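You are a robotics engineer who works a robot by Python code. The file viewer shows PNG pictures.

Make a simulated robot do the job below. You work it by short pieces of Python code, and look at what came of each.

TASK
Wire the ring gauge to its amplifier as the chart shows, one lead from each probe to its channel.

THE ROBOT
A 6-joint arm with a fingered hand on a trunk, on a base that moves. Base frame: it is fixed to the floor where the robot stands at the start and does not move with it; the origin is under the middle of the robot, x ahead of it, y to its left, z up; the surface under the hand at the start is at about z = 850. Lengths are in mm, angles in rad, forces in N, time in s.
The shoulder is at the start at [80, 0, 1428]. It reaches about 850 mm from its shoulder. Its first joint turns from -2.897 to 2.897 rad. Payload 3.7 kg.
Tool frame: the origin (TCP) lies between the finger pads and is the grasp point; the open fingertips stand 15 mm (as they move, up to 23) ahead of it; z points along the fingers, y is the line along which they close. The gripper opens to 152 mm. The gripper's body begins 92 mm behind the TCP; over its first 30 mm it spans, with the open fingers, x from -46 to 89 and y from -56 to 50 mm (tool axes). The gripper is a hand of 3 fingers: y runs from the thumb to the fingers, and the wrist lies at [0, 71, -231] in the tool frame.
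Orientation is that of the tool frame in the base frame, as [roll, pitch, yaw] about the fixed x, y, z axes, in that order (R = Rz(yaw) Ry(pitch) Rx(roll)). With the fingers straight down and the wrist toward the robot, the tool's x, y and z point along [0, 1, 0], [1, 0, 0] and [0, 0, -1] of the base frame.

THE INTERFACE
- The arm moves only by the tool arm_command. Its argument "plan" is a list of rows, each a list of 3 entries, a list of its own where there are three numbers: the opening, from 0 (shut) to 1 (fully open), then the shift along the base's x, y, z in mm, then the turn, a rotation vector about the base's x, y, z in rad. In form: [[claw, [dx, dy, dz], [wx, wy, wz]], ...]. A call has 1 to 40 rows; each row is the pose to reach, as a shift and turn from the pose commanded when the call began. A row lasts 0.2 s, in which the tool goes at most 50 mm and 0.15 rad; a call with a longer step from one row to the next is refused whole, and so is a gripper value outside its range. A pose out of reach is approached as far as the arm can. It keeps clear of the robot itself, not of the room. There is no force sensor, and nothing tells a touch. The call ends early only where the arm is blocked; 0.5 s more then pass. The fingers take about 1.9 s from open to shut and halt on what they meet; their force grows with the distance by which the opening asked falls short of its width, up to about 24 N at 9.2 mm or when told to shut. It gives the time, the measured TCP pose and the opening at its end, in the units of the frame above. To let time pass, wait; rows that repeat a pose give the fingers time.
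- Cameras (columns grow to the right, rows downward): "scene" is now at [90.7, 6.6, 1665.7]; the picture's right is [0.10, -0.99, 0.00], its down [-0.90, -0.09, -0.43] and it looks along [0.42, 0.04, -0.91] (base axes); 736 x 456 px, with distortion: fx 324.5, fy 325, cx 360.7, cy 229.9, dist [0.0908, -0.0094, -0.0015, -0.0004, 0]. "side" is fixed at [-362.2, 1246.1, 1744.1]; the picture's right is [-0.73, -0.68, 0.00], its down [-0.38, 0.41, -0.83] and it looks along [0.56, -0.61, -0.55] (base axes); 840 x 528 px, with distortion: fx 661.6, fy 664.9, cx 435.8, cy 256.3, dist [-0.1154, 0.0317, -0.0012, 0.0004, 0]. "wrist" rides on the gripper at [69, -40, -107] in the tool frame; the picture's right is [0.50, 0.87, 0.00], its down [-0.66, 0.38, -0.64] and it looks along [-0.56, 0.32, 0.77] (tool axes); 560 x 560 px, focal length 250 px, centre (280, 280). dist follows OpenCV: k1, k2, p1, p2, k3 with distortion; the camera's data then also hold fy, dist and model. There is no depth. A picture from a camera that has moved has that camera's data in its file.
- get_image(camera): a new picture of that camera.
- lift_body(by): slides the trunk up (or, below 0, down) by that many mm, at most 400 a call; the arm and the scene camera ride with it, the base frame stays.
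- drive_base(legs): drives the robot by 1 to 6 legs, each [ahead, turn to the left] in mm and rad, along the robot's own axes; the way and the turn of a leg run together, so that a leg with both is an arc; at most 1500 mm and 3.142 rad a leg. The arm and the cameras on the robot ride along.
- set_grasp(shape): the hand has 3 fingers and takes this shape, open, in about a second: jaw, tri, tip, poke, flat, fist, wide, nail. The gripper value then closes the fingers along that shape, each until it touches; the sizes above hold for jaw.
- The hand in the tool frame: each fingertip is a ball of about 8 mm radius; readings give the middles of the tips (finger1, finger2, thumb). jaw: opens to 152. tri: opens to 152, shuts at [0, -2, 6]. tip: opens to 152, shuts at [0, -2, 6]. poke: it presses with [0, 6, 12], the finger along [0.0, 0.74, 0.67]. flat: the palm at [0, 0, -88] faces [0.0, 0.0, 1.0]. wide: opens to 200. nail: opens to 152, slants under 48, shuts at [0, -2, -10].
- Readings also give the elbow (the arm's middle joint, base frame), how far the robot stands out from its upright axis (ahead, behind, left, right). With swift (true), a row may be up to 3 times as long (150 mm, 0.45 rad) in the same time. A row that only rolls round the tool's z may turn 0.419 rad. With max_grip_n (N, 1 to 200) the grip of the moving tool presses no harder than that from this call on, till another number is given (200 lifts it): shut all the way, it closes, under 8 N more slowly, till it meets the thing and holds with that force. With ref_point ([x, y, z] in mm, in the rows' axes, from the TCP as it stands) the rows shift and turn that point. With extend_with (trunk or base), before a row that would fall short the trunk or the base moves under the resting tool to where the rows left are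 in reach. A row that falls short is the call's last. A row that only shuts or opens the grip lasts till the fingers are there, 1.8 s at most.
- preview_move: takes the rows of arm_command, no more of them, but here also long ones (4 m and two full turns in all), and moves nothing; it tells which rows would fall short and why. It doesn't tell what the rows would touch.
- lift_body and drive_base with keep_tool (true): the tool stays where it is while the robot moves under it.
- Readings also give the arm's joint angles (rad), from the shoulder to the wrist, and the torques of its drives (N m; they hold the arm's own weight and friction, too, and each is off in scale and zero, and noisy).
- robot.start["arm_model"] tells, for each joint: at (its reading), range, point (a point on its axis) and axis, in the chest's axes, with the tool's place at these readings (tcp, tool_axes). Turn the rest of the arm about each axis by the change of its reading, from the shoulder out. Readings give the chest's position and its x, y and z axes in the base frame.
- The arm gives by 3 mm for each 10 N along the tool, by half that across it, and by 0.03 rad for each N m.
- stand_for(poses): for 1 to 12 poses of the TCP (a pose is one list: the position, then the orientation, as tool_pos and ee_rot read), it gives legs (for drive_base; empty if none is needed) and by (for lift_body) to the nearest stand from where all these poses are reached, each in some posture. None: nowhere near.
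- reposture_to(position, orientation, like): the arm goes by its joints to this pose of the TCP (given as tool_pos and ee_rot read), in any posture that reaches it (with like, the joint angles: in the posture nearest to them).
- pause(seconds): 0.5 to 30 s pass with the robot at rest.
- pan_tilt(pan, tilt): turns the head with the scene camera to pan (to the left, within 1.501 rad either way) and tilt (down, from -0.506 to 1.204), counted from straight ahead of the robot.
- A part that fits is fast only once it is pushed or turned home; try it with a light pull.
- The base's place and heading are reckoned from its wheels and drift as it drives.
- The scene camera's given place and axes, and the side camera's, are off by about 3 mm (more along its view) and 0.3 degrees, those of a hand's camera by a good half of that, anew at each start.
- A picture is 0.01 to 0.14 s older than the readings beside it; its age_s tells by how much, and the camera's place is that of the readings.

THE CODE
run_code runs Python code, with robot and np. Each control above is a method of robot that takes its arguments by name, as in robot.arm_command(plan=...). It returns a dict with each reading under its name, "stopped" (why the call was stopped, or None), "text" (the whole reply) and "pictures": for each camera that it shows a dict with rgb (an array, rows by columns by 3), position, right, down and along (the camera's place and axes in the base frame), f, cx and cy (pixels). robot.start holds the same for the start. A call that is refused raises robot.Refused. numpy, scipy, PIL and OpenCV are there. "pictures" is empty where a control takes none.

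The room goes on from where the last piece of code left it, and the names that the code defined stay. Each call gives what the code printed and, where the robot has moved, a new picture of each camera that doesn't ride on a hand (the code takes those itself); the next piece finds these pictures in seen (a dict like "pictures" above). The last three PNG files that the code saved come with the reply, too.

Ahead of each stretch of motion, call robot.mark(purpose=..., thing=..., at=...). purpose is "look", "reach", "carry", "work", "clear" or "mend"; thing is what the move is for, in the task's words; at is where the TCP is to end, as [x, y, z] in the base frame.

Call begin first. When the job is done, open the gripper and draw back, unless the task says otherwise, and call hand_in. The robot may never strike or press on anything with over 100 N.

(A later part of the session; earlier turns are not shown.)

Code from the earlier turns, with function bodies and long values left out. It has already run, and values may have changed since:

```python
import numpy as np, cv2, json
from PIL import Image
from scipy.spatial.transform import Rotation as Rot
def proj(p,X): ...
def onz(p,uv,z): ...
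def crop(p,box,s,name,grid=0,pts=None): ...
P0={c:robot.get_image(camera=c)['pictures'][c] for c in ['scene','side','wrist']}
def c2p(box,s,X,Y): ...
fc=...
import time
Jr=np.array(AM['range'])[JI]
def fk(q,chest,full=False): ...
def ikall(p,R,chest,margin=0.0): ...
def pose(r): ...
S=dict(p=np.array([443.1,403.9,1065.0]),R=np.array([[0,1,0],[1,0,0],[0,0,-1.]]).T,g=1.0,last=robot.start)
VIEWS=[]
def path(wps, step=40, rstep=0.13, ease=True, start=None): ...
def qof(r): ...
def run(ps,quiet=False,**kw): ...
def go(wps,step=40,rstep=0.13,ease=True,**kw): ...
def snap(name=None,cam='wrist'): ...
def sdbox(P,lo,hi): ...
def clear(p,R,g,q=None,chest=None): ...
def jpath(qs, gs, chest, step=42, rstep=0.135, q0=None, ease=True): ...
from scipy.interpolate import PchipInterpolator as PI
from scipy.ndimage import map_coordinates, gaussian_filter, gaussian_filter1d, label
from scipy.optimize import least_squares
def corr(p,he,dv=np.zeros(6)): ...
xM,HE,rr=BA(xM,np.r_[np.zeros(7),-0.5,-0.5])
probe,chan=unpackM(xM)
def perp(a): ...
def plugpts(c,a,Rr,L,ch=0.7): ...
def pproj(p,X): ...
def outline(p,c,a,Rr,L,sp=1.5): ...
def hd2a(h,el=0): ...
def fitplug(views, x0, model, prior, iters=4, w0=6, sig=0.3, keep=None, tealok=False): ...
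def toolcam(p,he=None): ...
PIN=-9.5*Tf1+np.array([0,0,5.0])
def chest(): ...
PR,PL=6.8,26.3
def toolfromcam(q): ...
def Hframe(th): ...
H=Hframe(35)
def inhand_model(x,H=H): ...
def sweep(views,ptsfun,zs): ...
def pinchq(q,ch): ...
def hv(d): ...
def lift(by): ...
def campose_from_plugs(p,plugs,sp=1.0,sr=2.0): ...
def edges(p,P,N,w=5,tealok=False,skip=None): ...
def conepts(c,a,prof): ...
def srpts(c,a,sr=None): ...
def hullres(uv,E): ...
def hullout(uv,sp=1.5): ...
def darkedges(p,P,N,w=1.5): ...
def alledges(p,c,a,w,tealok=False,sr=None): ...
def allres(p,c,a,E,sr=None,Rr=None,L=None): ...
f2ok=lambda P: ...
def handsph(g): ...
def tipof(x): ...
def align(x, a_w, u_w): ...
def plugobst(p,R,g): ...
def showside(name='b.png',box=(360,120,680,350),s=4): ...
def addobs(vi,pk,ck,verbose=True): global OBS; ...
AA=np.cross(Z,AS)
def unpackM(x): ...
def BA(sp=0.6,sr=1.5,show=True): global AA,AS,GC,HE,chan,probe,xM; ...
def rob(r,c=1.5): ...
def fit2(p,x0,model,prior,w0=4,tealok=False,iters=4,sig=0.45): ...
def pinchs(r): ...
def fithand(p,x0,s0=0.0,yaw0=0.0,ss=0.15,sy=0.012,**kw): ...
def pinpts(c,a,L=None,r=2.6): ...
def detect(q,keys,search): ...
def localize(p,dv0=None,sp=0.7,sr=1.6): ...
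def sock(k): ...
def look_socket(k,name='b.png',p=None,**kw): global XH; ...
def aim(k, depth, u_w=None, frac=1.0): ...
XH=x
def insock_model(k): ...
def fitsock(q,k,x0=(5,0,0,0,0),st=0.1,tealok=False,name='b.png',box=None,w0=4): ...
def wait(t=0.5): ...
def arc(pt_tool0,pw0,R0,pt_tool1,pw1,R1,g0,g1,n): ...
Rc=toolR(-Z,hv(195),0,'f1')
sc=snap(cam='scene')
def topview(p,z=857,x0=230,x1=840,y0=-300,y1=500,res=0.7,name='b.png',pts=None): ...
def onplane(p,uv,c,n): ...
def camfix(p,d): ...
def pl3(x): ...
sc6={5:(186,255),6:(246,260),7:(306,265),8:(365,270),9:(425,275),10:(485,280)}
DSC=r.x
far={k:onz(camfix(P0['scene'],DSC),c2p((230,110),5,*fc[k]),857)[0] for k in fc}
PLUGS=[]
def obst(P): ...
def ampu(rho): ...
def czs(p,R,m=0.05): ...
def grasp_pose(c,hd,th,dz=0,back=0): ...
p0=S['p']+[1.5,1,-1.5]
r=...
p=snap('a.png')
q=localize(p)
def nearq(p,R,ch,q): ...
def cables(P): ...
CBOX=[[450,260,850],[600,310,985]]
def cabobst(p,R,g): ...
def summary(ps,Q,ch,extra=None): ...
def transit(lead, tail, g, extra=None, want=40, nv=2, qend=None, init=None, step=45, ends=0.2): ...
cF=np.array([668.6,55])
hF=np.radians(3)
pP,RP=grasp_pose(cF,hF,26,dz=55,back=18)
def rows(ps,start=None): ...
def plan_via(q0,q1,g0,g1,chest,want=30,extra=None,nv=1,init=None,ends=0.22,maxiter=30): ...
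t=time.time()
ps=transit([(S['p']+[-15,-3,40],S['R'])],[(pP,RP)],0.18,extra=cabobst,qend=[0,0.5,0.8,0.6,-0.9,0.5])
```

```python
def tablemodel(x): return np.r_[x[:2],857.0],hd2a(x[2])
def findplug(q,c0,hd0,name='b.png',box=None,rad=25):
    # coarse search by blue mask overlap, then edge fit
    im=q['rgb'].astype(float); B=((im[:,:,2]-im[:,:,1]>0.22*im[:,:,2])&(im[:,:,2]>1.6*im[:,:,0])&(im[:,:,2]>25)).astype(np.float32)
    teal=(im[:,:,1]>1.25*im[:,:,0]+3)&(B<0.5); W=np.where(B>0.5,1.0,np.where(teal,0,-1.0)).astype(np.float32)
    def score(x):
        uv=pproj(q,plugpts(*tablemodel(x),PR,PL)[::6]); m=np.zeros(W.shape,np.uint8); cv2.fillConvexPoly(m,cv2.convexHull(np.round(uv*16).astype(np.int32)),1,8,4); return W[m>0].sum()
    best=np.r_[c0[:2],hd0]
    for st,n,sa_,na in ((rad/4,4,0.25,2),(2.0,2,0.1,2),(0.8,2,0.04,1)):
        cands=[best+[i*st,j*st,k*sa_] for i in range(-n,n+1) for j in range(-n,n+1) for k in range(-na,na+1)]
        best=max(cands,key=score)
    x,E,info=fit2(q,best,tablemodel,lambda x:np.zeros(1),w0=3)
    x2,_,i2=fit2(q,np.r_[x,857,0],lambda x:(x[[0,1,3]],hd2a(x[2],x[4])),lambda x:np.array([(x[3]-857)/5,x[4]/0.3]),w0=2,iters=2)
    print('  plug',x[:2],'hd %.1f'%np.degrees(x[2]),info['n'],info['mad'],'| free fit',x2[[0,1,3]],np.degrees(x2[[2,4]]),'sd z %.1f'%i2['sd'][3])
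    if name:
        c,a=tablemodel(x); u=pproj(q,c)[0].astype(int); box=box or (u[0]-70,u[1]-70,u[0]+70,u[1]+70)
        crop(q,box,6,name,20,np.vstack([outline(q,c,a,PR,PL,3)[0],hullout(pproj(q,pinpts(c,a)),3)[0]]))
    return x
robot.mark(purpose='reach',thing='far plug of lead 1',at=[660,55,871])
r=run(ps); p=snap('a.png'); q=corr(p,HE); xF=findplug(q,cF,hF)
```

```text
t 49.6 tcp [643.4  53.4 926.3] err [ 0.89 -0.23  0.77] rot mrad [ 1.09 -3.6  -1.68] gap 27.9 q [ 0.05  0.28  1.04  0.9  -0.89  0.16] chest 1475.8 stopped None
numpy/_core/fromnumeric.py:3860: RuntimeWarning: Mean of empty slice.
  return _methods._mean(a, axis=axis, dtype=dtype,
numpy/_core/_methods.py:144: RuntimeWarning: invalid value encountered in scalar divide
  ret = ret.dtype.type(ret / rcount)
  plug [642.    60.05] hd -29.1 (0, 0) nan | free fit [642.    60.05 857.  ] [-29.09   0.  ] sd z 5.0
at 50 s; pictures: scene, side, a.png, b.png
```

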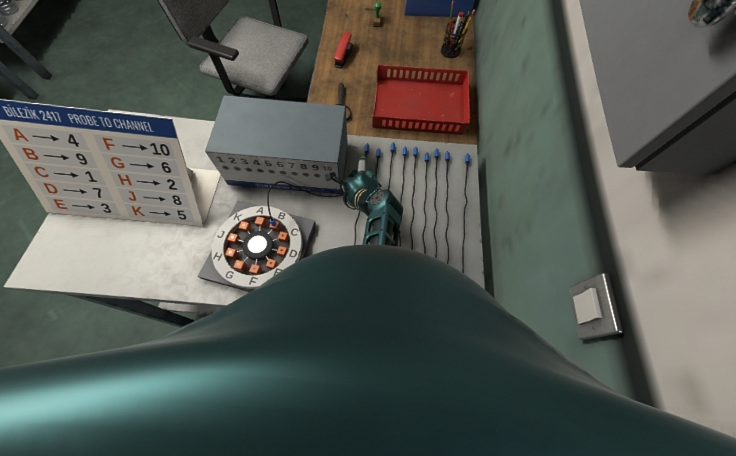

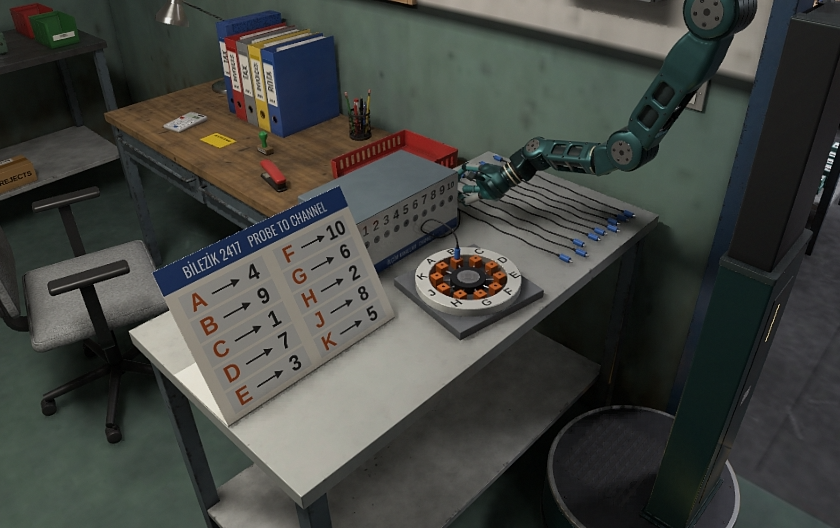

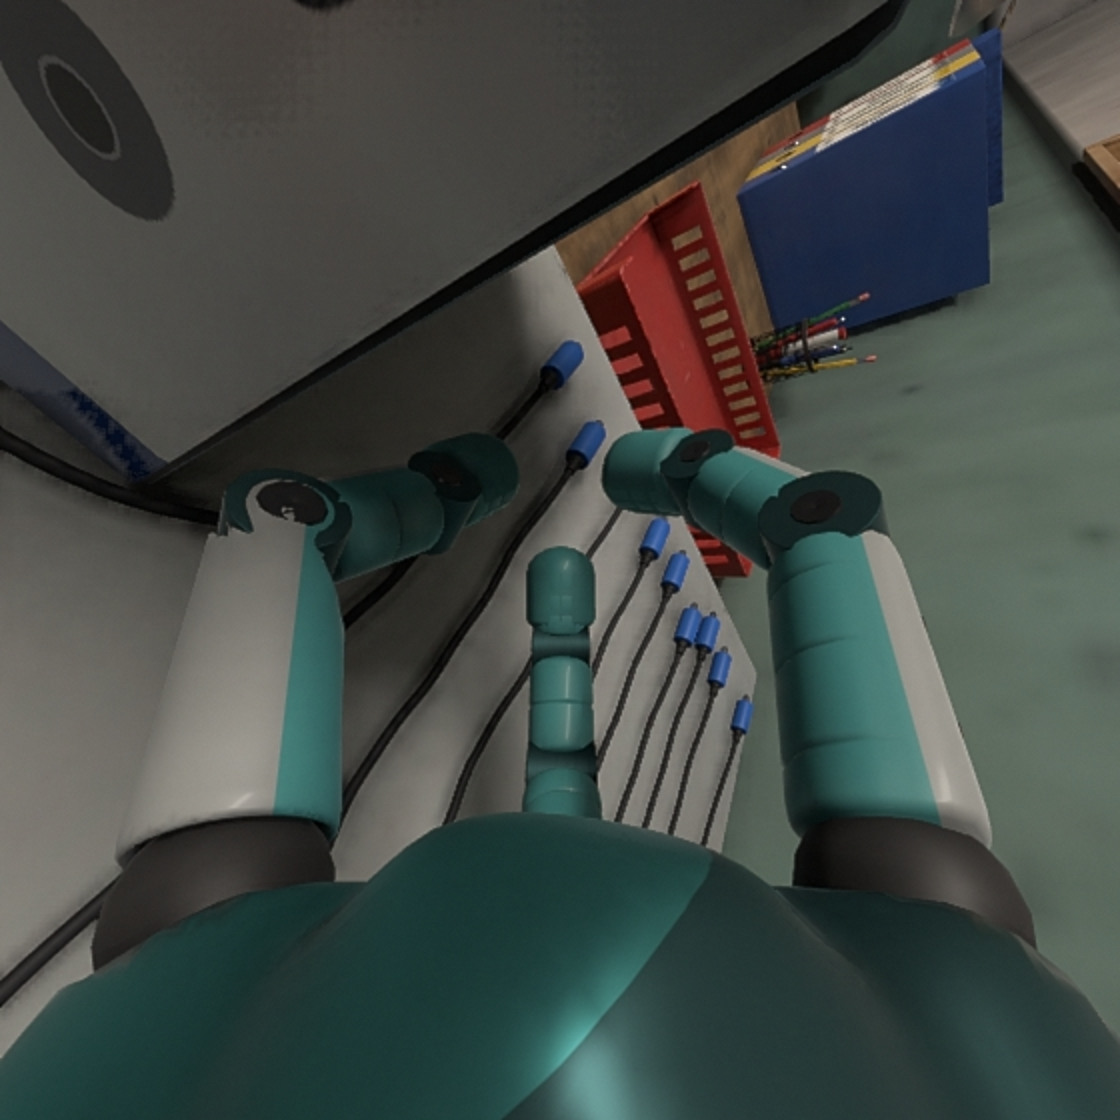

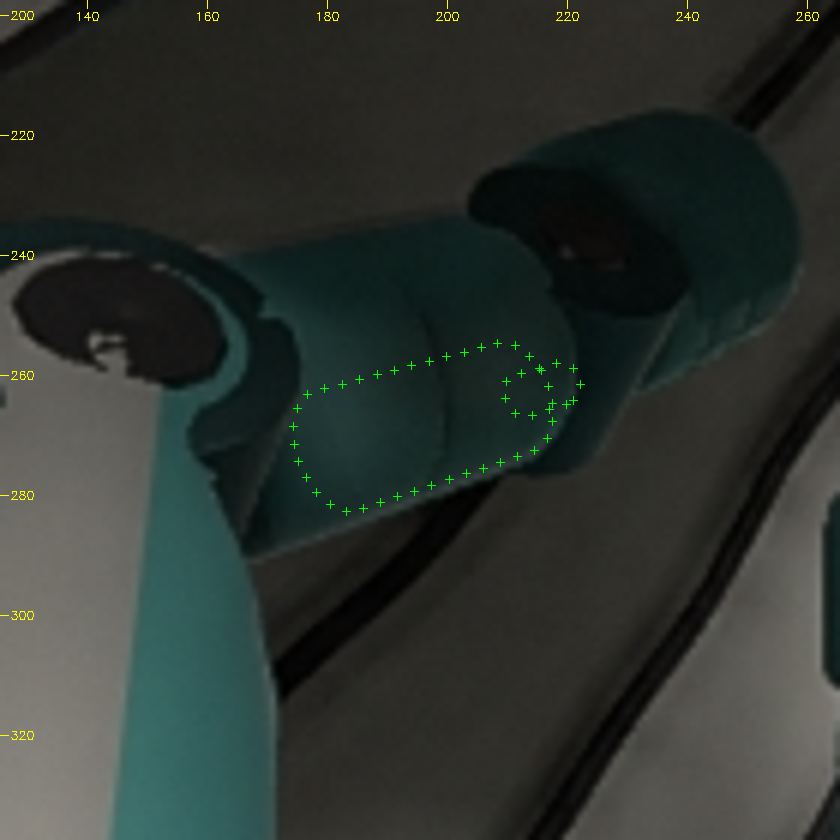

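```python
q=localize(p); farx={}
for k in (2,3,5,6,7,8,9,10):
    farx[k]=findplug(q,far[k],0.0,name=None,rad=10); print(k,farx[k][:2]-far[k][:2])
def blob(p,uv,r=6):
    im=p['rgb'].astype(float); u,v=np.round(uv).astype(int); W=im[v-r:v+r+1,u-r:u+r+1]; w=np.maximum(W[...,2]-W[...,1]-3,0)
    yy,xx=np.mgrid[v-r:v+r+1,u-r:u+r+1]; return np.array([(w*xx).sum(),(w*yy).sum()])/w.sum()
ks=[2,3,5,6,7,8,9,10]
X=[pl3(farx[k]) for k in ks]+[chan[k] for k in sc6]; U=[blob(P0['scene'],np.array(c2p((230,110),5,*fc[k])),5) for k in ks]+[c2p((230,110),5,*sc6[k]) for k in sc6]
r=least_squares(lambda d:np.r_[((proj(camfix(P0['scene'],d),X)-U)/0.3).ravel(),d[:3]/[3,3,5],d[3:]/5],DSC,loss='soft_l1'); DSC=r.x; print('scene',DSC,(r.fun[:-6]*0.3).round(1))
scf=camfix(sc,DSC); print(onz(scf,[blob(sc,np.array(c2p((300,135),9,562,372))),blob(sc,np.array(c2p((300,135),9,602,118)))],857),farx[2])
farx[4]=np.r_[onz(camfix(P0['scene'],DSC),blob(P0['scene'],np.array(c2p((230,110),5,*fc[4]))),857)[0][:2],0]; print(farx[4])
```

```text
loc: none
  plug [778.54  52.06] hd -0.6 (39, 21) 0.206 | free fit [783.31  50.98 854.61] [-1.9  -4.12] sd z 1.9
2 [0.5  1.15]
  plug [763.34  12.95] hd -1.0 (38, 20) 0.272 | free fit [770.33   9.78 852.52] [-1.81 -2.43] sd z 2.0
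3 [0.59 1.64]
  plug [779.41 -72.12] hd -2.5 (39, 15) 0.227 | free fit [782.83 -74.94 854.74] [-3.35 -1.9 ] sd z 2.3
5 [0.24 1.5 ]
  plug [ 781.91 -106.55] hd -3.0 (38, 15) 0.252 | free fit [ 789.23 -113.59  852.22] [-2.72 -1.35] sd z 2.3
6 [0.11 1.73]
  plug [ 764.44 -143.95] hd -3.9 (24, 14) 0.179 | free fit [ 766.24 -146.01  855.68] [-5.35 -2.31] sd z 3.6
7 [1.42 1.17]
  plug [ 781.45 -174.04] hd -3.8 (22, 13) 0.188 | free fit [ 775.39 -166.21  860.83] [-6.43 -2.67] sd z 4.1
8 [0.88 2.62]
  plug [ 773.51 -208.4 ] hd -4.6 (35, 12) 0.137 | free fit [ 776.01 -212.13  855.21] [-4.94 -1.33] sd z 2.7
9 [1.34 1.8 ]
  plug [ 769.67 -271.09] hd -8.1 (32, 13) 0.091 | free fit [ 770.66 -273.03  856.24] [-8.14 -0.9 ] sd z 2.8
10 [0.9  2.24]
scene [ 1.56  1.25  0.82  7.44 -6.1   0.54] [ 0.1  0.2 -0.   0.1  0.  -0.   0.  -0.1  0.3 -0.1 -0.1 -0.   0.1  0.  -0.2  0.  -0.  -0.  -0.   0.  -0.1  0.   0.1  0.   0.  -0.  -0.  -0.1]
[[665.91  55.54 857.  ]
 [778.32  52.5  857.  ]] [778.54  52.06  -0.01]
[791.7  -31.56   0.  ]
at 50 s; pictures: none, as the robot has not moved
```

```python
lift(-40); p=snap(); q=corr(p,HE); xF=findplug(q,np.array([666,55.3]),hF,rad=6)
```

```text
lift 50.6 [641.9, 52.4, 884.9] err [-0.61 -1.23 -0.63] [0.1, 0.4, 1439.1] None
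  plug [667.39  56.6 ] hd 4.6 (22, 0) 0.073 | free fit [666.39  56.58 857.08] [8.9  5.79] sd z 5.0
at 51 s; pictures: scene, side, b.png
```

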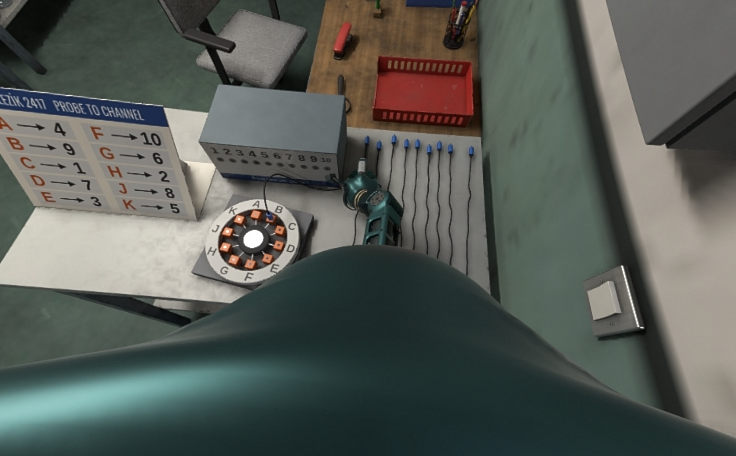

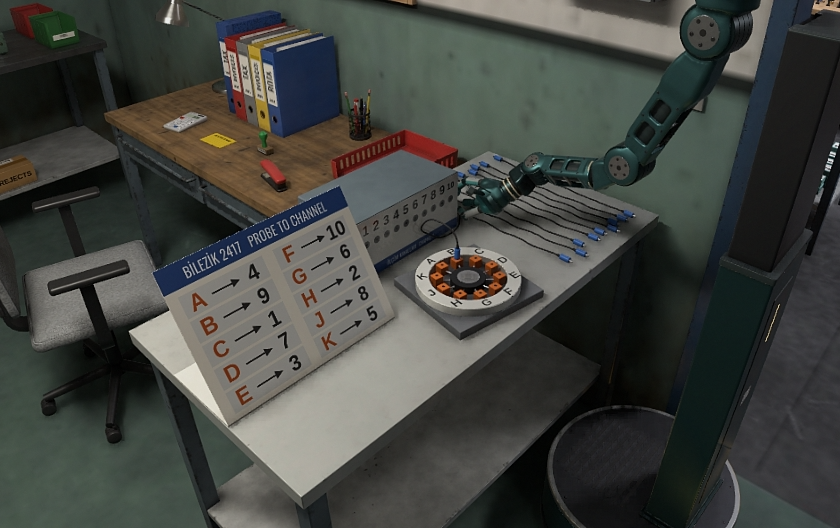

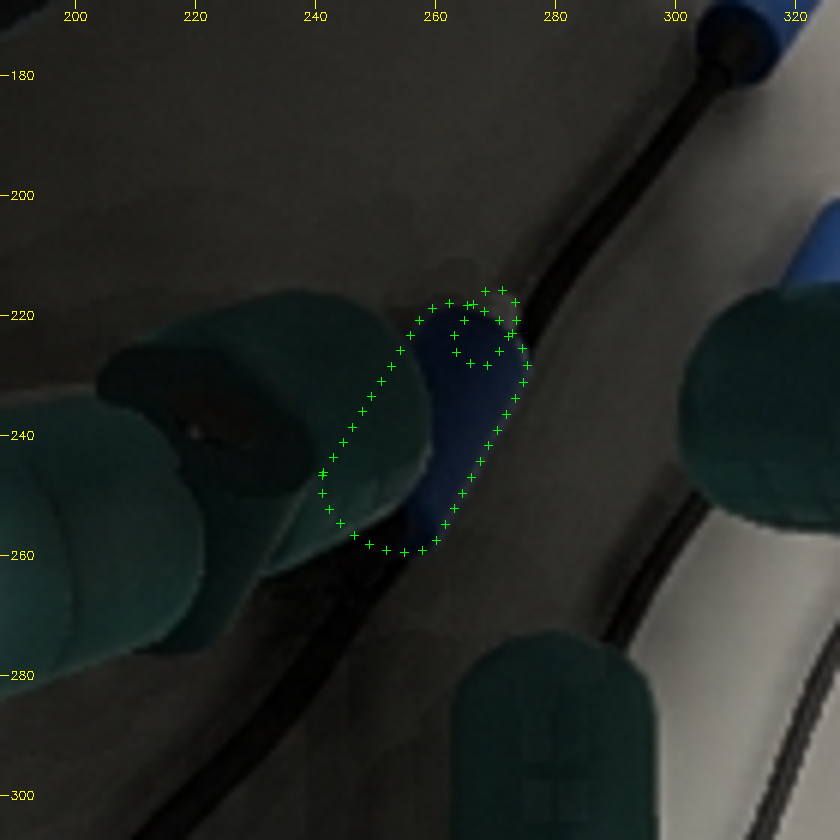

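```python
_crop=crop
def crop(p,box,s,name,grid=0,pts=None):
    q=dict(p); b=[max(0,v) for v in box]; m=np.percentile(p['rgb'][b[1]:b[3],b[0]:b[2]],60)
    if m<85: q['rgb']=(255*(p['rgb']/255.)**(np.log(95/255)/np.log(max(m,15)/255))).astype(np.uint8)
    return _crop(q,box,s,name,grid,pts)
def edges(p,P,N,w=5,tealok=False,skip=None):
    im=p['rgb'].astype(float); t=np.arange(-w-3,w+3.01,0.2); X=P[:,None,:]+t[None,:,None]*N[:,None,:]
    C=np.stack([map_coordinates(im[:,:,i],[X[...,1],X[...,0]],order=1,mode='nearest') for i in range(3)],-1)
    B=C[...,2]-C[...,1]; E=[];NN=[]
    for i in range(len(P)):
        if skip is not None and skip[i]: continue
        g=-gaussian_filter1d(B[i],4,order=1); j=15+np.argmax(g[15:-15])
        ci=C[i,j-15:j-9].mean(0); co=C[i,j+9:j+15].mean(0)
        bi=ci[2]-ci[1]; bo=co[2]-co[1]
        if bi<7 or bi-bo<8 or bi<0.2*ci[2] or bo>0.3*bi or ci[2]<1.5*ci[0]: continue
        teal=co[1]>1.25*co[0]+2
        if teal and not (tealok(P[i]) if callable(tealok) else tealok): continue
        dcol=ci-co; f=(C[i]-co)@dcol/(dcol@dcol); fb=(B[i]-bo)/(bi-bo)
        k=np.arange(j-9,j+10); e=t[k[0]]-0.1+0.2*np.clip(0.5*(f[k]+fb[k]),-0.1,1.1).sum()
        E.append(P[i]+N[i]*e); NN.append(N[i])
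    return np.array(E).reshape(-1,2),np.array(NN).reshape(-1,2)
def darkedges(p,P,N,w=1.5):
    im=p['rgb'].astype(float); t=np.arange(-w-2.4,w+2.41,0.2); X=P[:,None,:]+t[None,:,None]*N[:,None,:]
    C=np.stack([map_coordinates(im[:,:,i],[X[...,1],X[...,0]],order=1,mode='nearest') for i in range(3)],-1); L=C.mean(2); E=[]
    for i in range(len(P)):
        g=gaussian_filter1d(L[i],3,order=1); j=12+np.argmax(g[12:-12]); li=L[i,j-11:j-7].mean(); lo=L[i,j+7:j+11].mean(); ci=C[i,j-11:j-7].mean(0); co=C[i,j+7:j+11].mean(0)
        if li>55 or lo-li<9 or lo<1.7*li or ci[1]>1.25*ci[0]+3: continue
        if co[1]>1.25*co[0]+2 and co[2]<1.2*co[1]: continue
        k=np.arange(j-7,j+8); e=t[k[0]]-0.1+0.2*np.clip((lo-L[i,k])/(lo-li),-0.1,1.1).sum(); E.append(P[i]+N[i]*e)
    return np.array(E).reshape(-1,2)
xF=findplug(q,np.array([666,55.3]),hF,rad=6)
for k in (2,3,5): x_=findplug(q,farx[k],farx[k][2],name=None,rad=4); print(k,x_-farx[k])
crop(q,(0,100,400,500),3,'a.png',20);
```

```text
plug [667.15  56.53] hd 4.1 (55, 3) 0.11 | free fit [673.08  52.89 851.19] [13.24 11.37] sd z 1.4
  plug [777.62  51.79] hd -0.9 (44, 23) 0.252 | free fit [783.28  49.99 854.03] [0.96 2.49] sd z 1.3
2 [-0.92 -0.27 -0.  ]
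  plug [762.45  12.55] hd 0.5 (31, 0) 0.248 | free fit [772.22   9.33 853.46] [-6.86 -6.84] sd z 2.6
3 [-0.9  -0.4   0.03]
  plug [779.12 -73.46] hd -9.5 (14, 15) 0.25 | free fit [769.11 -73.06 856.19] [-34.03 -19.14] sd z 3.1
5 [-0.29 -1.34 -0.12]
at 51 s; pictures: b.png, a.png
```

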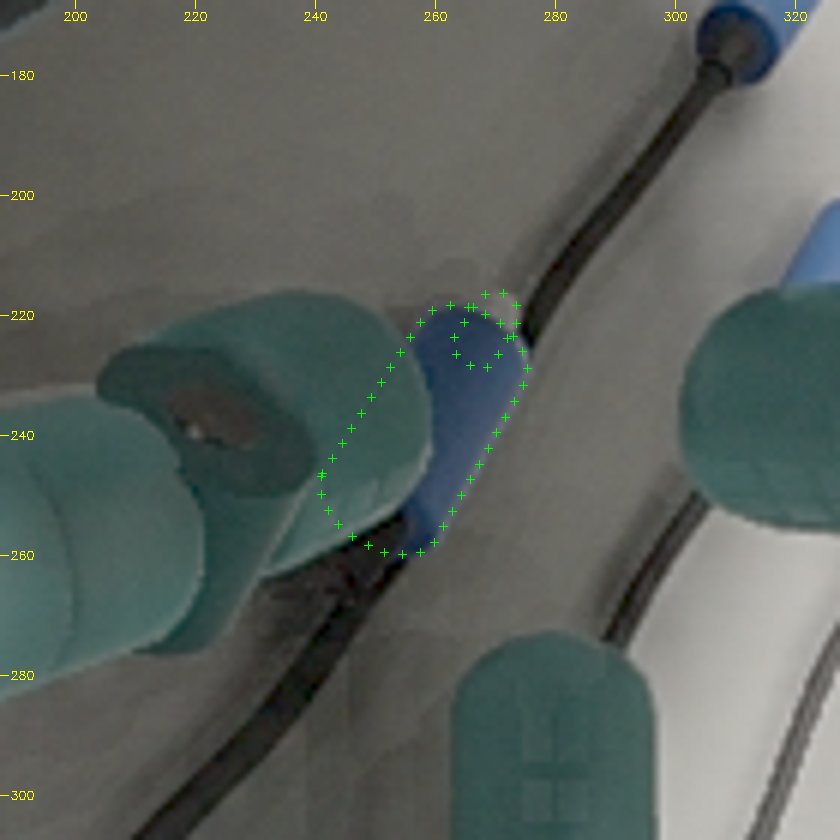

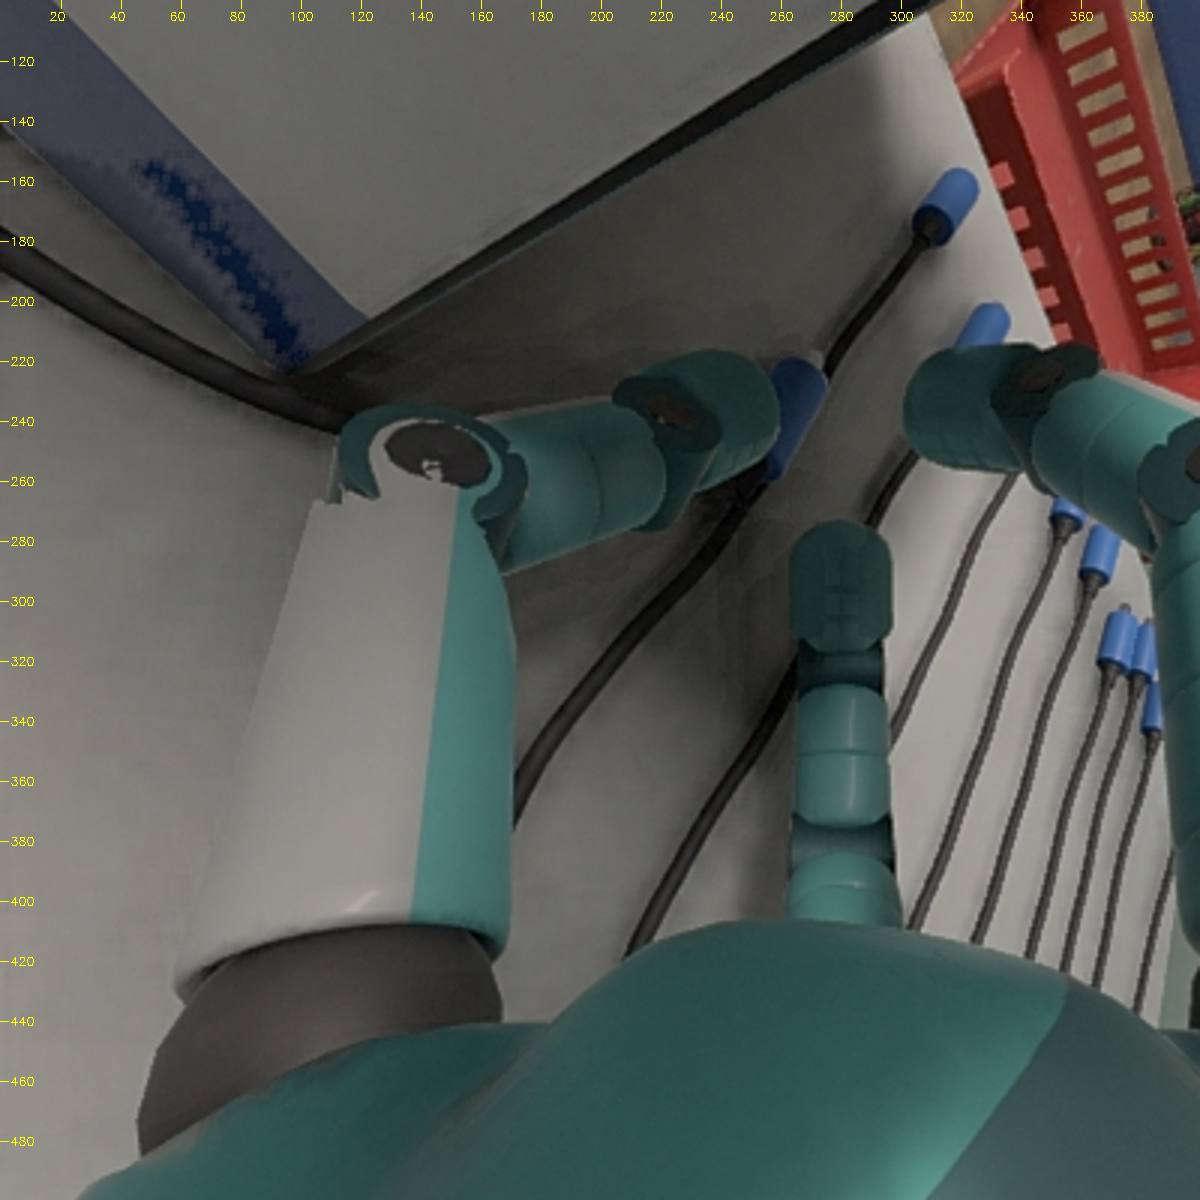

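```python
def settheta(th):
    global H,THETA; H=Hframe(th); THETA=th
def inhand_model(x): return (PIN+H@x[:3],H@hd2a(x[3],x[4]),PR,PL)
def descend(x,th,dzf=0.0):
    settheta(th)
    off=np.clip(np.array(S['last']['tool_pos'])-S['p'],-1,1)*0.4
    p1,R1=grasp_pose(x,x[2],th,dz=6+dzf,back=0.5); p2,R2=grasp_pose(x,x[2],th,dz=dzf)
    print({k:round(v) for k,v in clear(p2,R2,0.18).items() if v<40})
    ps=path([(p1-off,R1,0.18)],step=14,rstep=0.1,ease=False)+[(p2-off,R2,0.18)]
    r=run(ps); print(r['fingertips'],r['joint torques'])
    return check_grasp()
def check_grasp(name='b.png'):
    p=snap(); tc=toolcam(p); q=corr(p,HE); tp,tR=toolfromcam(q)
    zc=0.5*((tp+tR@PIN)[2]+(pose(S['last'])[0]+tR@PIN)[2])
    x,E,info=fit2(tc,np.array([7.8,0,857-zc,0,0]),inhand_model,lambda x:np.array([(x[2]-(857-zc))/0.6,x[4]/0.01]),tealok=f2ok,w0=6)
    print('  before closing: plug at',x[:3],'yaw %.1f'%np.degrees(x[3]),info['n'],info['mad'],'pinch z %.1f'%zc)
    c,a=inhand_model(x)[:2]; crop(tc,(215,195,335,315),7,name,20,outline(tc,c,a,PR,PL,3)[0]); return x
xg=descend(np.array([667.5,56.6,np.radians(4)]),26)
```

```text
{'table': -3, 'amp': 10}
t 51.6 tcp [660.1  56.1 871.4] err [ 0.47 -0.33  0.62] rot mrad [-6.04  1.87 -4.35] gap 27.9 q [ 0.04  0.4   0.78  1.   -0.81  0.  ] chest 1437.7 stopped None
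[[18.9, 11.3, 5.9], [-18.1, 11.0, 5.8], [0.0, -22.3, 5.8]] [0.27, 8.44, 0.92, 4.46, 0.22, 0.05, 0.24]
  before closing: plug at [ 7.16  0.82 -3.14] yaw 1.1 (67, 9) 0.164 pinch z 860.8
at 52 s; pictures: scene, side, b.png
```

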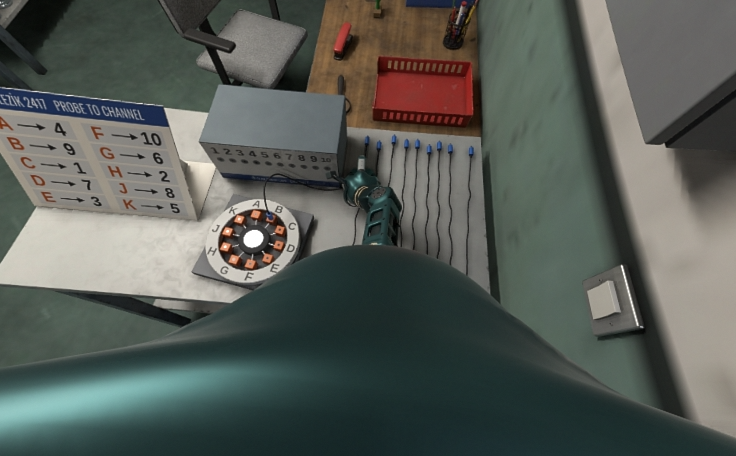

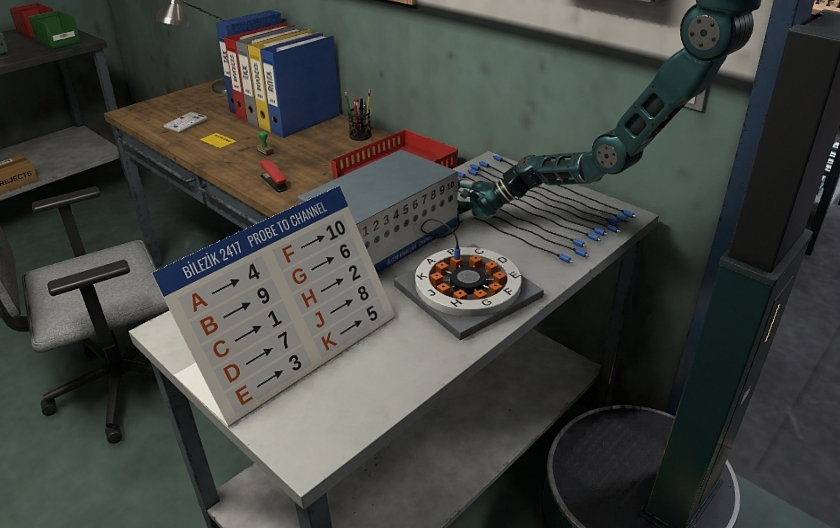

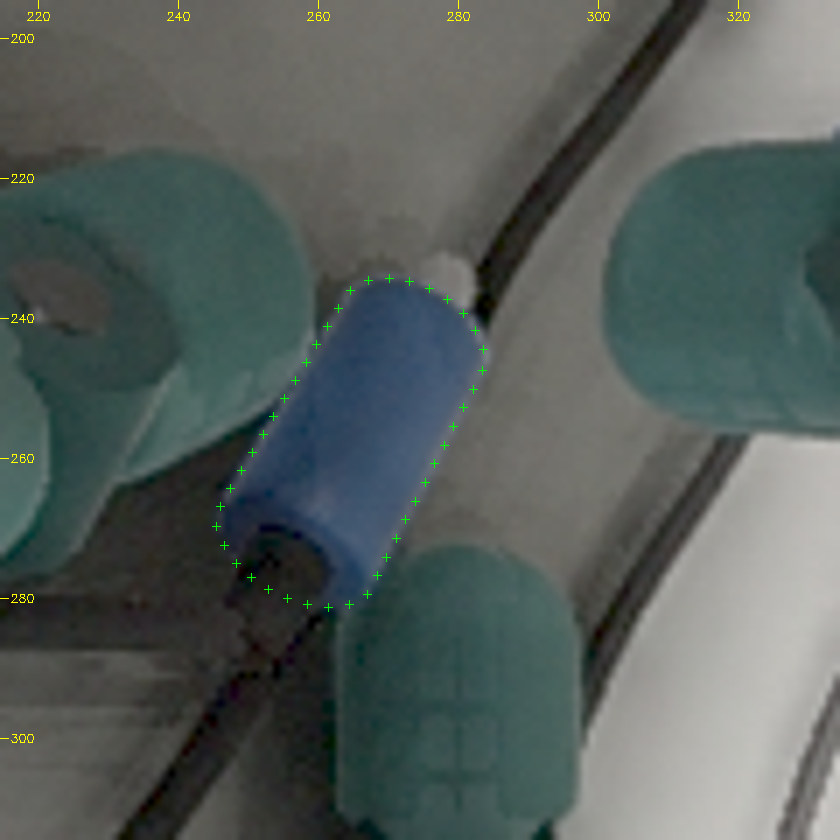

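```python
GP=0.095
def close_on(xg,dz=None):
    a=S['R']@H[:,0]; s=S['R']@H[:,1]
    dz=np.clip(xg[2]+1.9,-3.0,-0.6) if dz is None else dz
    pg=S['p']+a*np.clip(xg[0]-7.3,-2.5,2.5)+s*np.clip(xg[1],-2.5,2.5)+[0,0,dz]
    r=run([(pg,S['R'],0.14),(pg,S['R'],GP),(pg,S['R'],GP),(pg,S['R'],GP)],max_grip_n=6); print(r['fingertips'],r['joint torques'])
def check_hold(name='b.png',yaw0=0.0,x0=None):
    global XH
    p=snap(); x,E,info=fithand(p,XH if x0 is None else x0,yaw0=yaw0); XH=x
    print('  held',x[:3],np.degrees(x[3:]),info['n'],info['mad'],'tips',S['last']['fingertips'],S['last']['finger_gap'])
    tc=toolcam(p); c,a=inhand_model(x)[:2]
    if name: crop(tc,(215,195,335,315),7,name,20,np.vstack([outline(tc,c,a,PR,PL,3)[0],hullout(pproj(tc,pinpts(c,a)),2.5)[0]]))
    return x
close_on(xg)
robot.mark(purpose='carry',thing='far plug of lead 1 to channel 9',at=[565,177,955])
r=run([(S['p']+[-1,0,6],S['R'],GP),(S['p']+[-5,0,16],S['R'],GP)]); check_hold(x0=np.array([8.5,0,-2,0,0]))
```

```text
t 52.9 tcp [659.4  57.4 870.5] err [-0.04  0.16  0.96] rot mrad [-3.33  2.36 -3.02] gap 20.3 q [ 0.04  0.4   0.77  1.   -0.81 -0.01] chest 1437.7 stopped None
[[11.0, 6.3, 4.3], [-13.1, 7.1, 5.3], [-0.1, -15.8, 5.2]] [0.1, 8.85, 1.01, 5.01, 0.24, 0.1, 0.18]
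t 53.8 tcp [651.9  57.  886.7] err [-2.54 -0.24  1.16] rot mrad [-1.94  4.47 -3.91] gap 20.4 q [ 0.04  0.34  0.94  0.92 -0.87  0.12] chest 1437.7 stopped None
  held [10.79  0.23 -4.78] [ 0.97 -5.75] (54, 10) 0.182 tips [[11.0, 6.3, 4.3], [-12.7, 8.4, 5.2], [-0.1, -15.8, 5.2]] 20.4
at 54 s; pictures: scene, side, b.png
```

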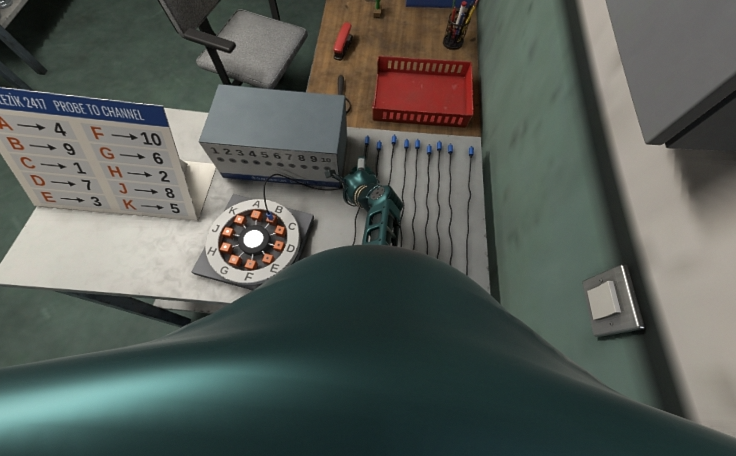

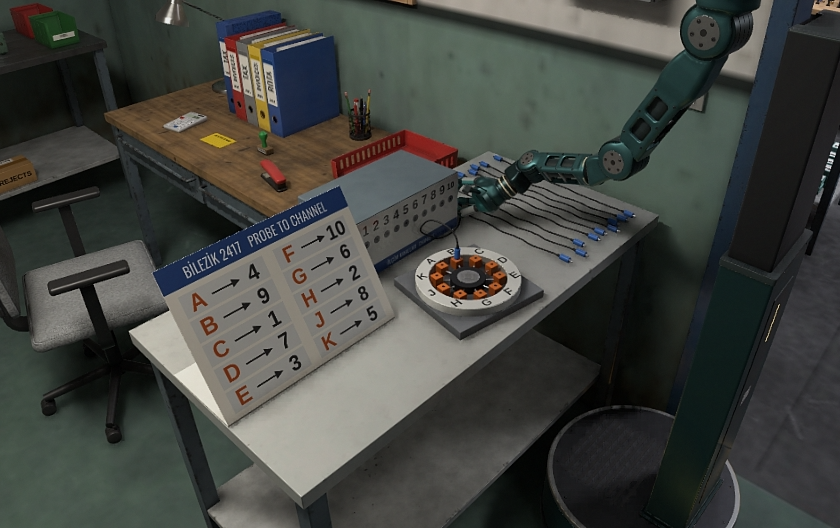

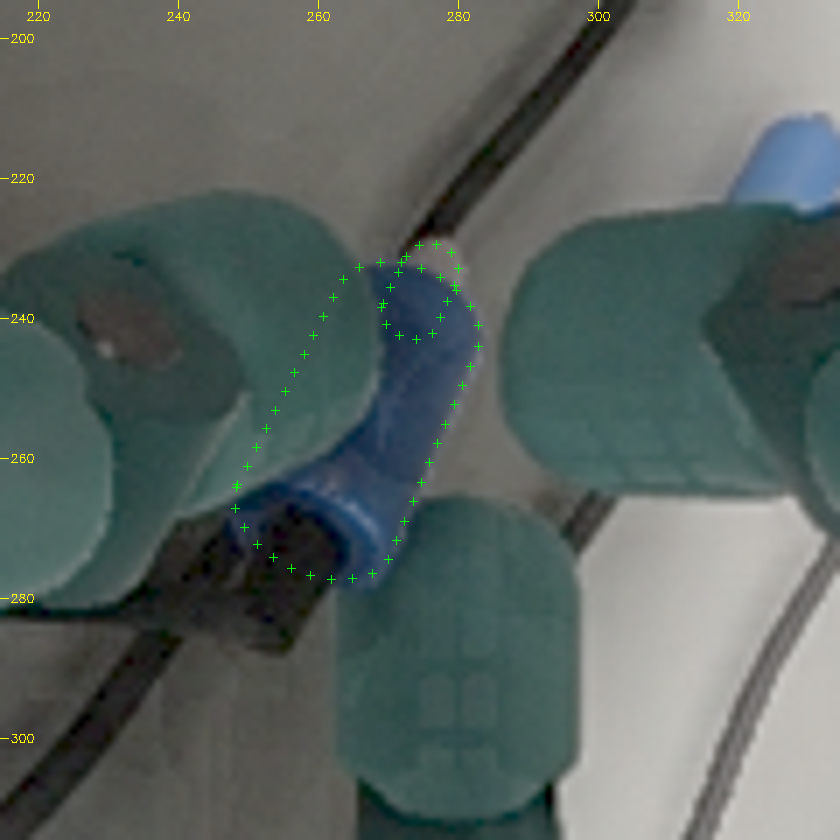

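```python
def tipobst(p,R,g):
    t=p+R@tipof(XH)[0]; o=obst(t[None]); return dict(tip=min(o['table'][0],o['gauge'][0],o['amp'][0],o.get('plugs',[999])[0]-8)+5)
def both(*fs):
    def f(p,R,g):
        d={}
        for x in fs: d.update(x(p,R,g))
        return d
    return f
def prepose(k,u_w,dist):
    c,ax=sock(k); R=align(XH,ax,u_w); return c-ax*dist-R@tipof(XH)[0],R
XH[4]=np.radians(-2)
pP,RP=prepose(9,ampu(20),16)
ps=transit([(S['p']+[-35,-2,22],S['R'])],[(pP,RP)],GP,extra=both(tipobst,cabobst),want=28,nv=1,step=35)
r=run(ps); d,aw=look_socket(9,sy=0.03); p=VIEWS[-1]; Image.fromarray(p['rgb']).resize((1120,1120),Image.BICUBIC).save('a.png')
```

```text
rows 8 min clearance {'table': (27, 0), 'amp': (16, 0), 'gauge': (60, 5), 'plugs': (74, 7), 'tip': (21, 7), 'cab': (51, 7)}
  path (651, 51, 898) (593, 65, 902) (546, 99, 913) (547, 158, 948)
  q range [-0.25 -0.04  1.05  0.84 -1.13  0.17] [ 0.09  0.3   1.6   1.04 -0.75  0.6 ]
   every row is in reach
t 55.8 tcp [547.5 171.2 958.4] err [-1.41  0.56 -0.14] rot mrad [-5.66 -3.93 -2.93] gap 17.7 q [-0.26 -0.04  1.6   0.99 -0.73  0.6 ] chest 1439.2 stopped None
  loc [5, 6, 7, 8, 9] dv [-0.68 -0.19 -0.5  -0.57  0.75  0.62] maxres 0.13
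  hand [10.42  0.32 -4.4 ] [ 1.49 -5.73] (43, 9) 0.102 | tcp-cmd [-3.05 -0.07 -0.44]
  tip-hole lateral [-0.01  0.44 -1.23] depth -19.40 tilt 3.5 deg [ 1.    0.04 -0.05]
at 56 s; pictures: scene, side, b.png, a.png
```

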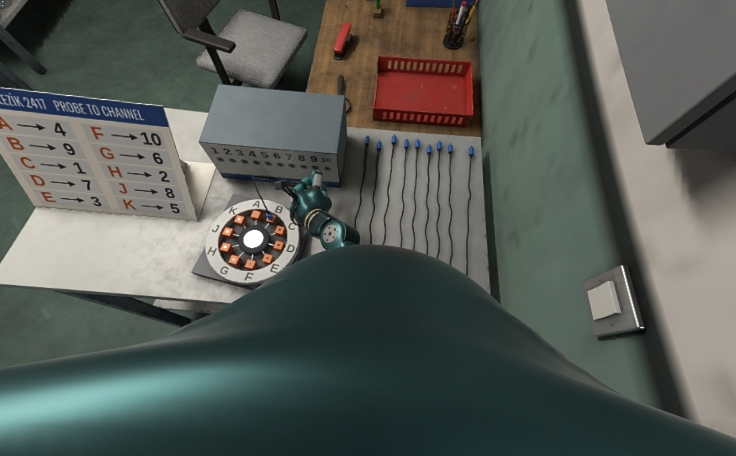

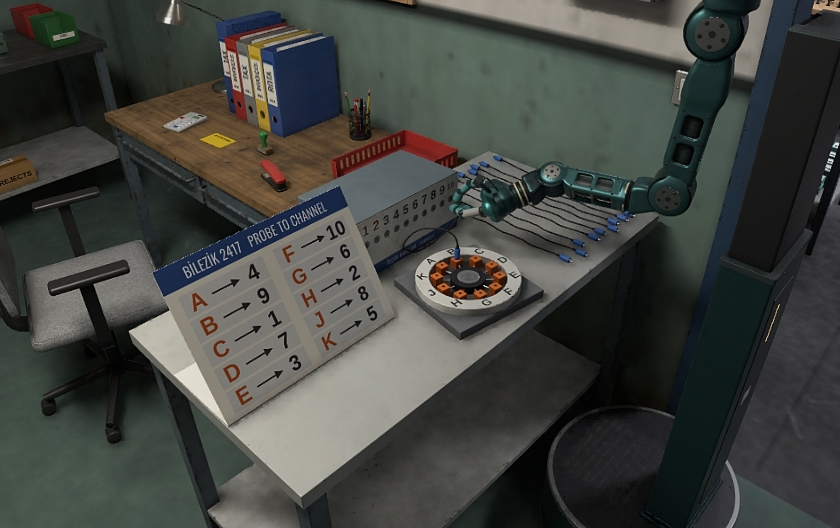

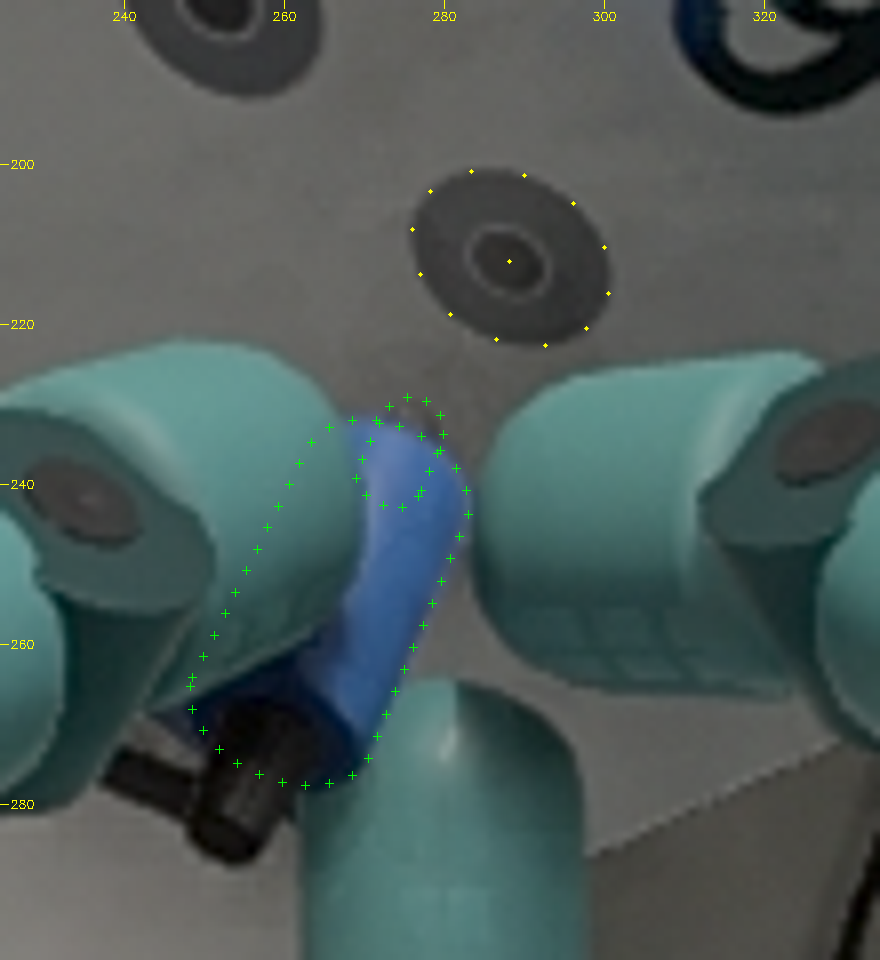

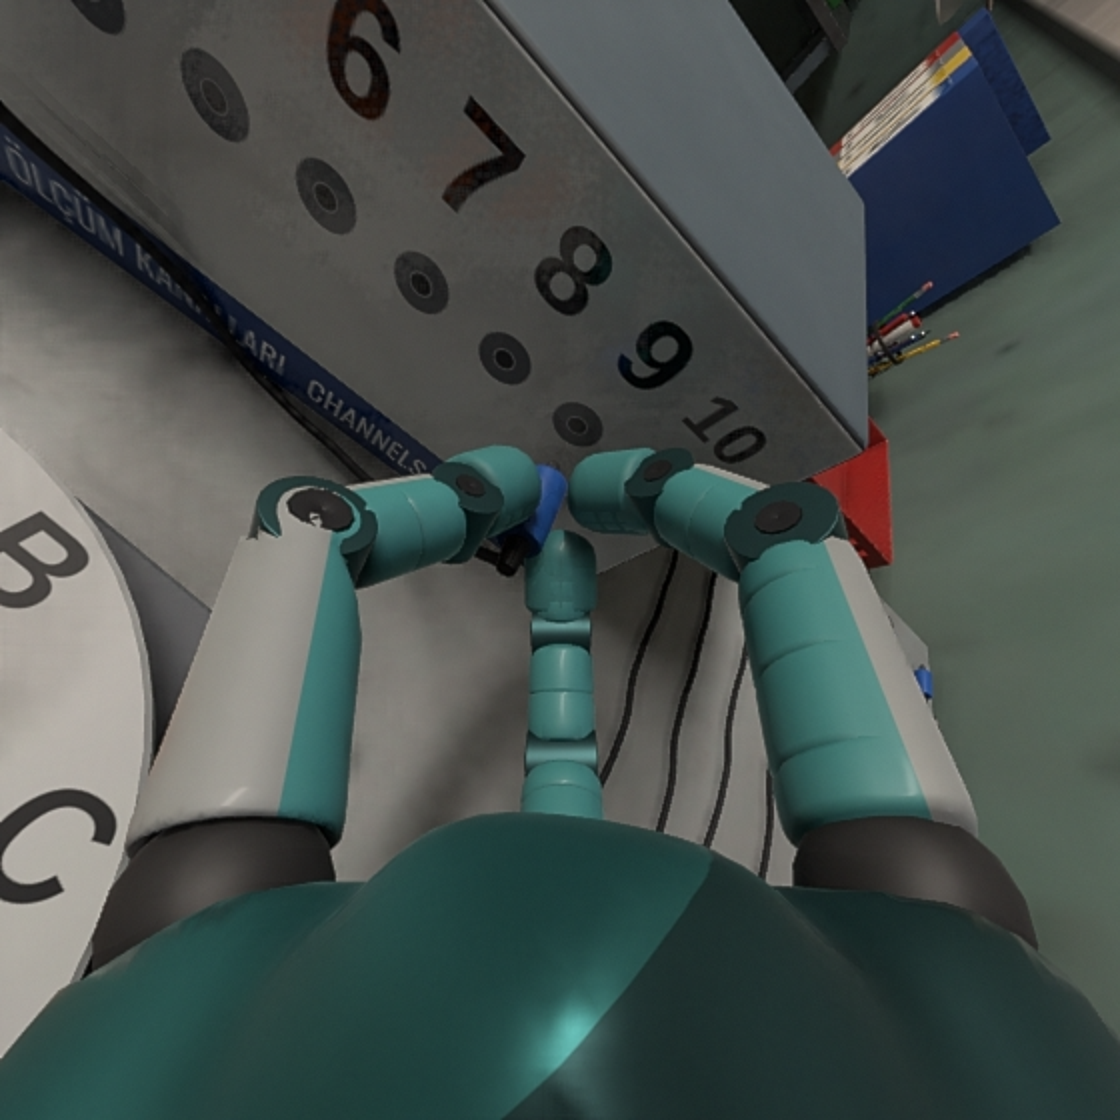

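```python
def approach(k,frac=0.8,**kw):
    pn,Rn=aim(k,-4.0,frac=frac)
    go([(pn,Rn,S['g'])],step=8,rstep=0.07,ease=False); return look_socket(k,**kw)
def start_in(k,depth=5.0,**kw):
    p0,R0=aim(k,-1.0,frac=0); p1,R1=aim(k,depth,frac=0)
    r=go([(p0,R0,S['g']),(p1,R1,S['g'])],step=3.3,ease=False); print(r['fingertips'],r['joint torques'])
    return look_socket(k,**kw)
robot.mark(purpose='work',thing='plug of lead 1 into channel 9',at=[575,172,957])
d,aw=approach(9,sy=0.03,name='a.png')
if np.linalg.norm(d-AA*(d@AA))<2.0: d,aw=start_in(9,sy=0.03)
```

```text
t 56.5 tcp [563.3 171.4 958.7] err [-0.27  0.23  0.38] rot mrad [ 0.52  3.79 -2.88] gap 17.7 q [-0.26 -0.01  1.53  1.03 -0.68  0.53] chest 1438.5 stopped None
  loc [5, 6, 7, 8] dv [-1.26 -0.08 -0.46 -0.79  1.    1.32] maxres 0.18
  hand [10.25  0.38 -4.25] [ 1.9  -4.76] (42, 13) 0.101 | tcp-cmd [-1.57 -0.68 -0.24]
  tip-hole lateral [ 0.01 -0.55  0.49] depth -2.81 tilt 0.4 deg [ 1.    0.02 -0.  ]
t 57.3 tcp [569.4 171.3 957.7] err [-1.97 -0.55 -0.13] rot mrad [ 0.52  3.79 -2.88] gap 18.2 q [-0.26  0.01  1.5   1.04 -0.68  0.52] chest 1438.6 stopped None
[[10.3, 6.3, 4.4], [-12.9, 7.8, 4.7], [-0.6, -14.8, 5.2]] [0.31, 6.59, 1.04, 7.9, 0.12, 0.43, 0.16]
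  loc [5, 6, 7, 8] dv [-1.58 -1.05 -0.81 -0.68  1.38  0.09] maxres 0.17
  hand [ 9.11  0.39 -3.79] [ 2.14 -2.15] (43, 24) 0.138 | tcp-cmd [-3.36 -0.39 -0.76]
  tip-hole lateral [-0.    0.04  0.78] depth 2.00 tilt 2.4 deg [1.   0.01 0.04]
at 57 s; pictures: scene, side, a.png, b.png
```

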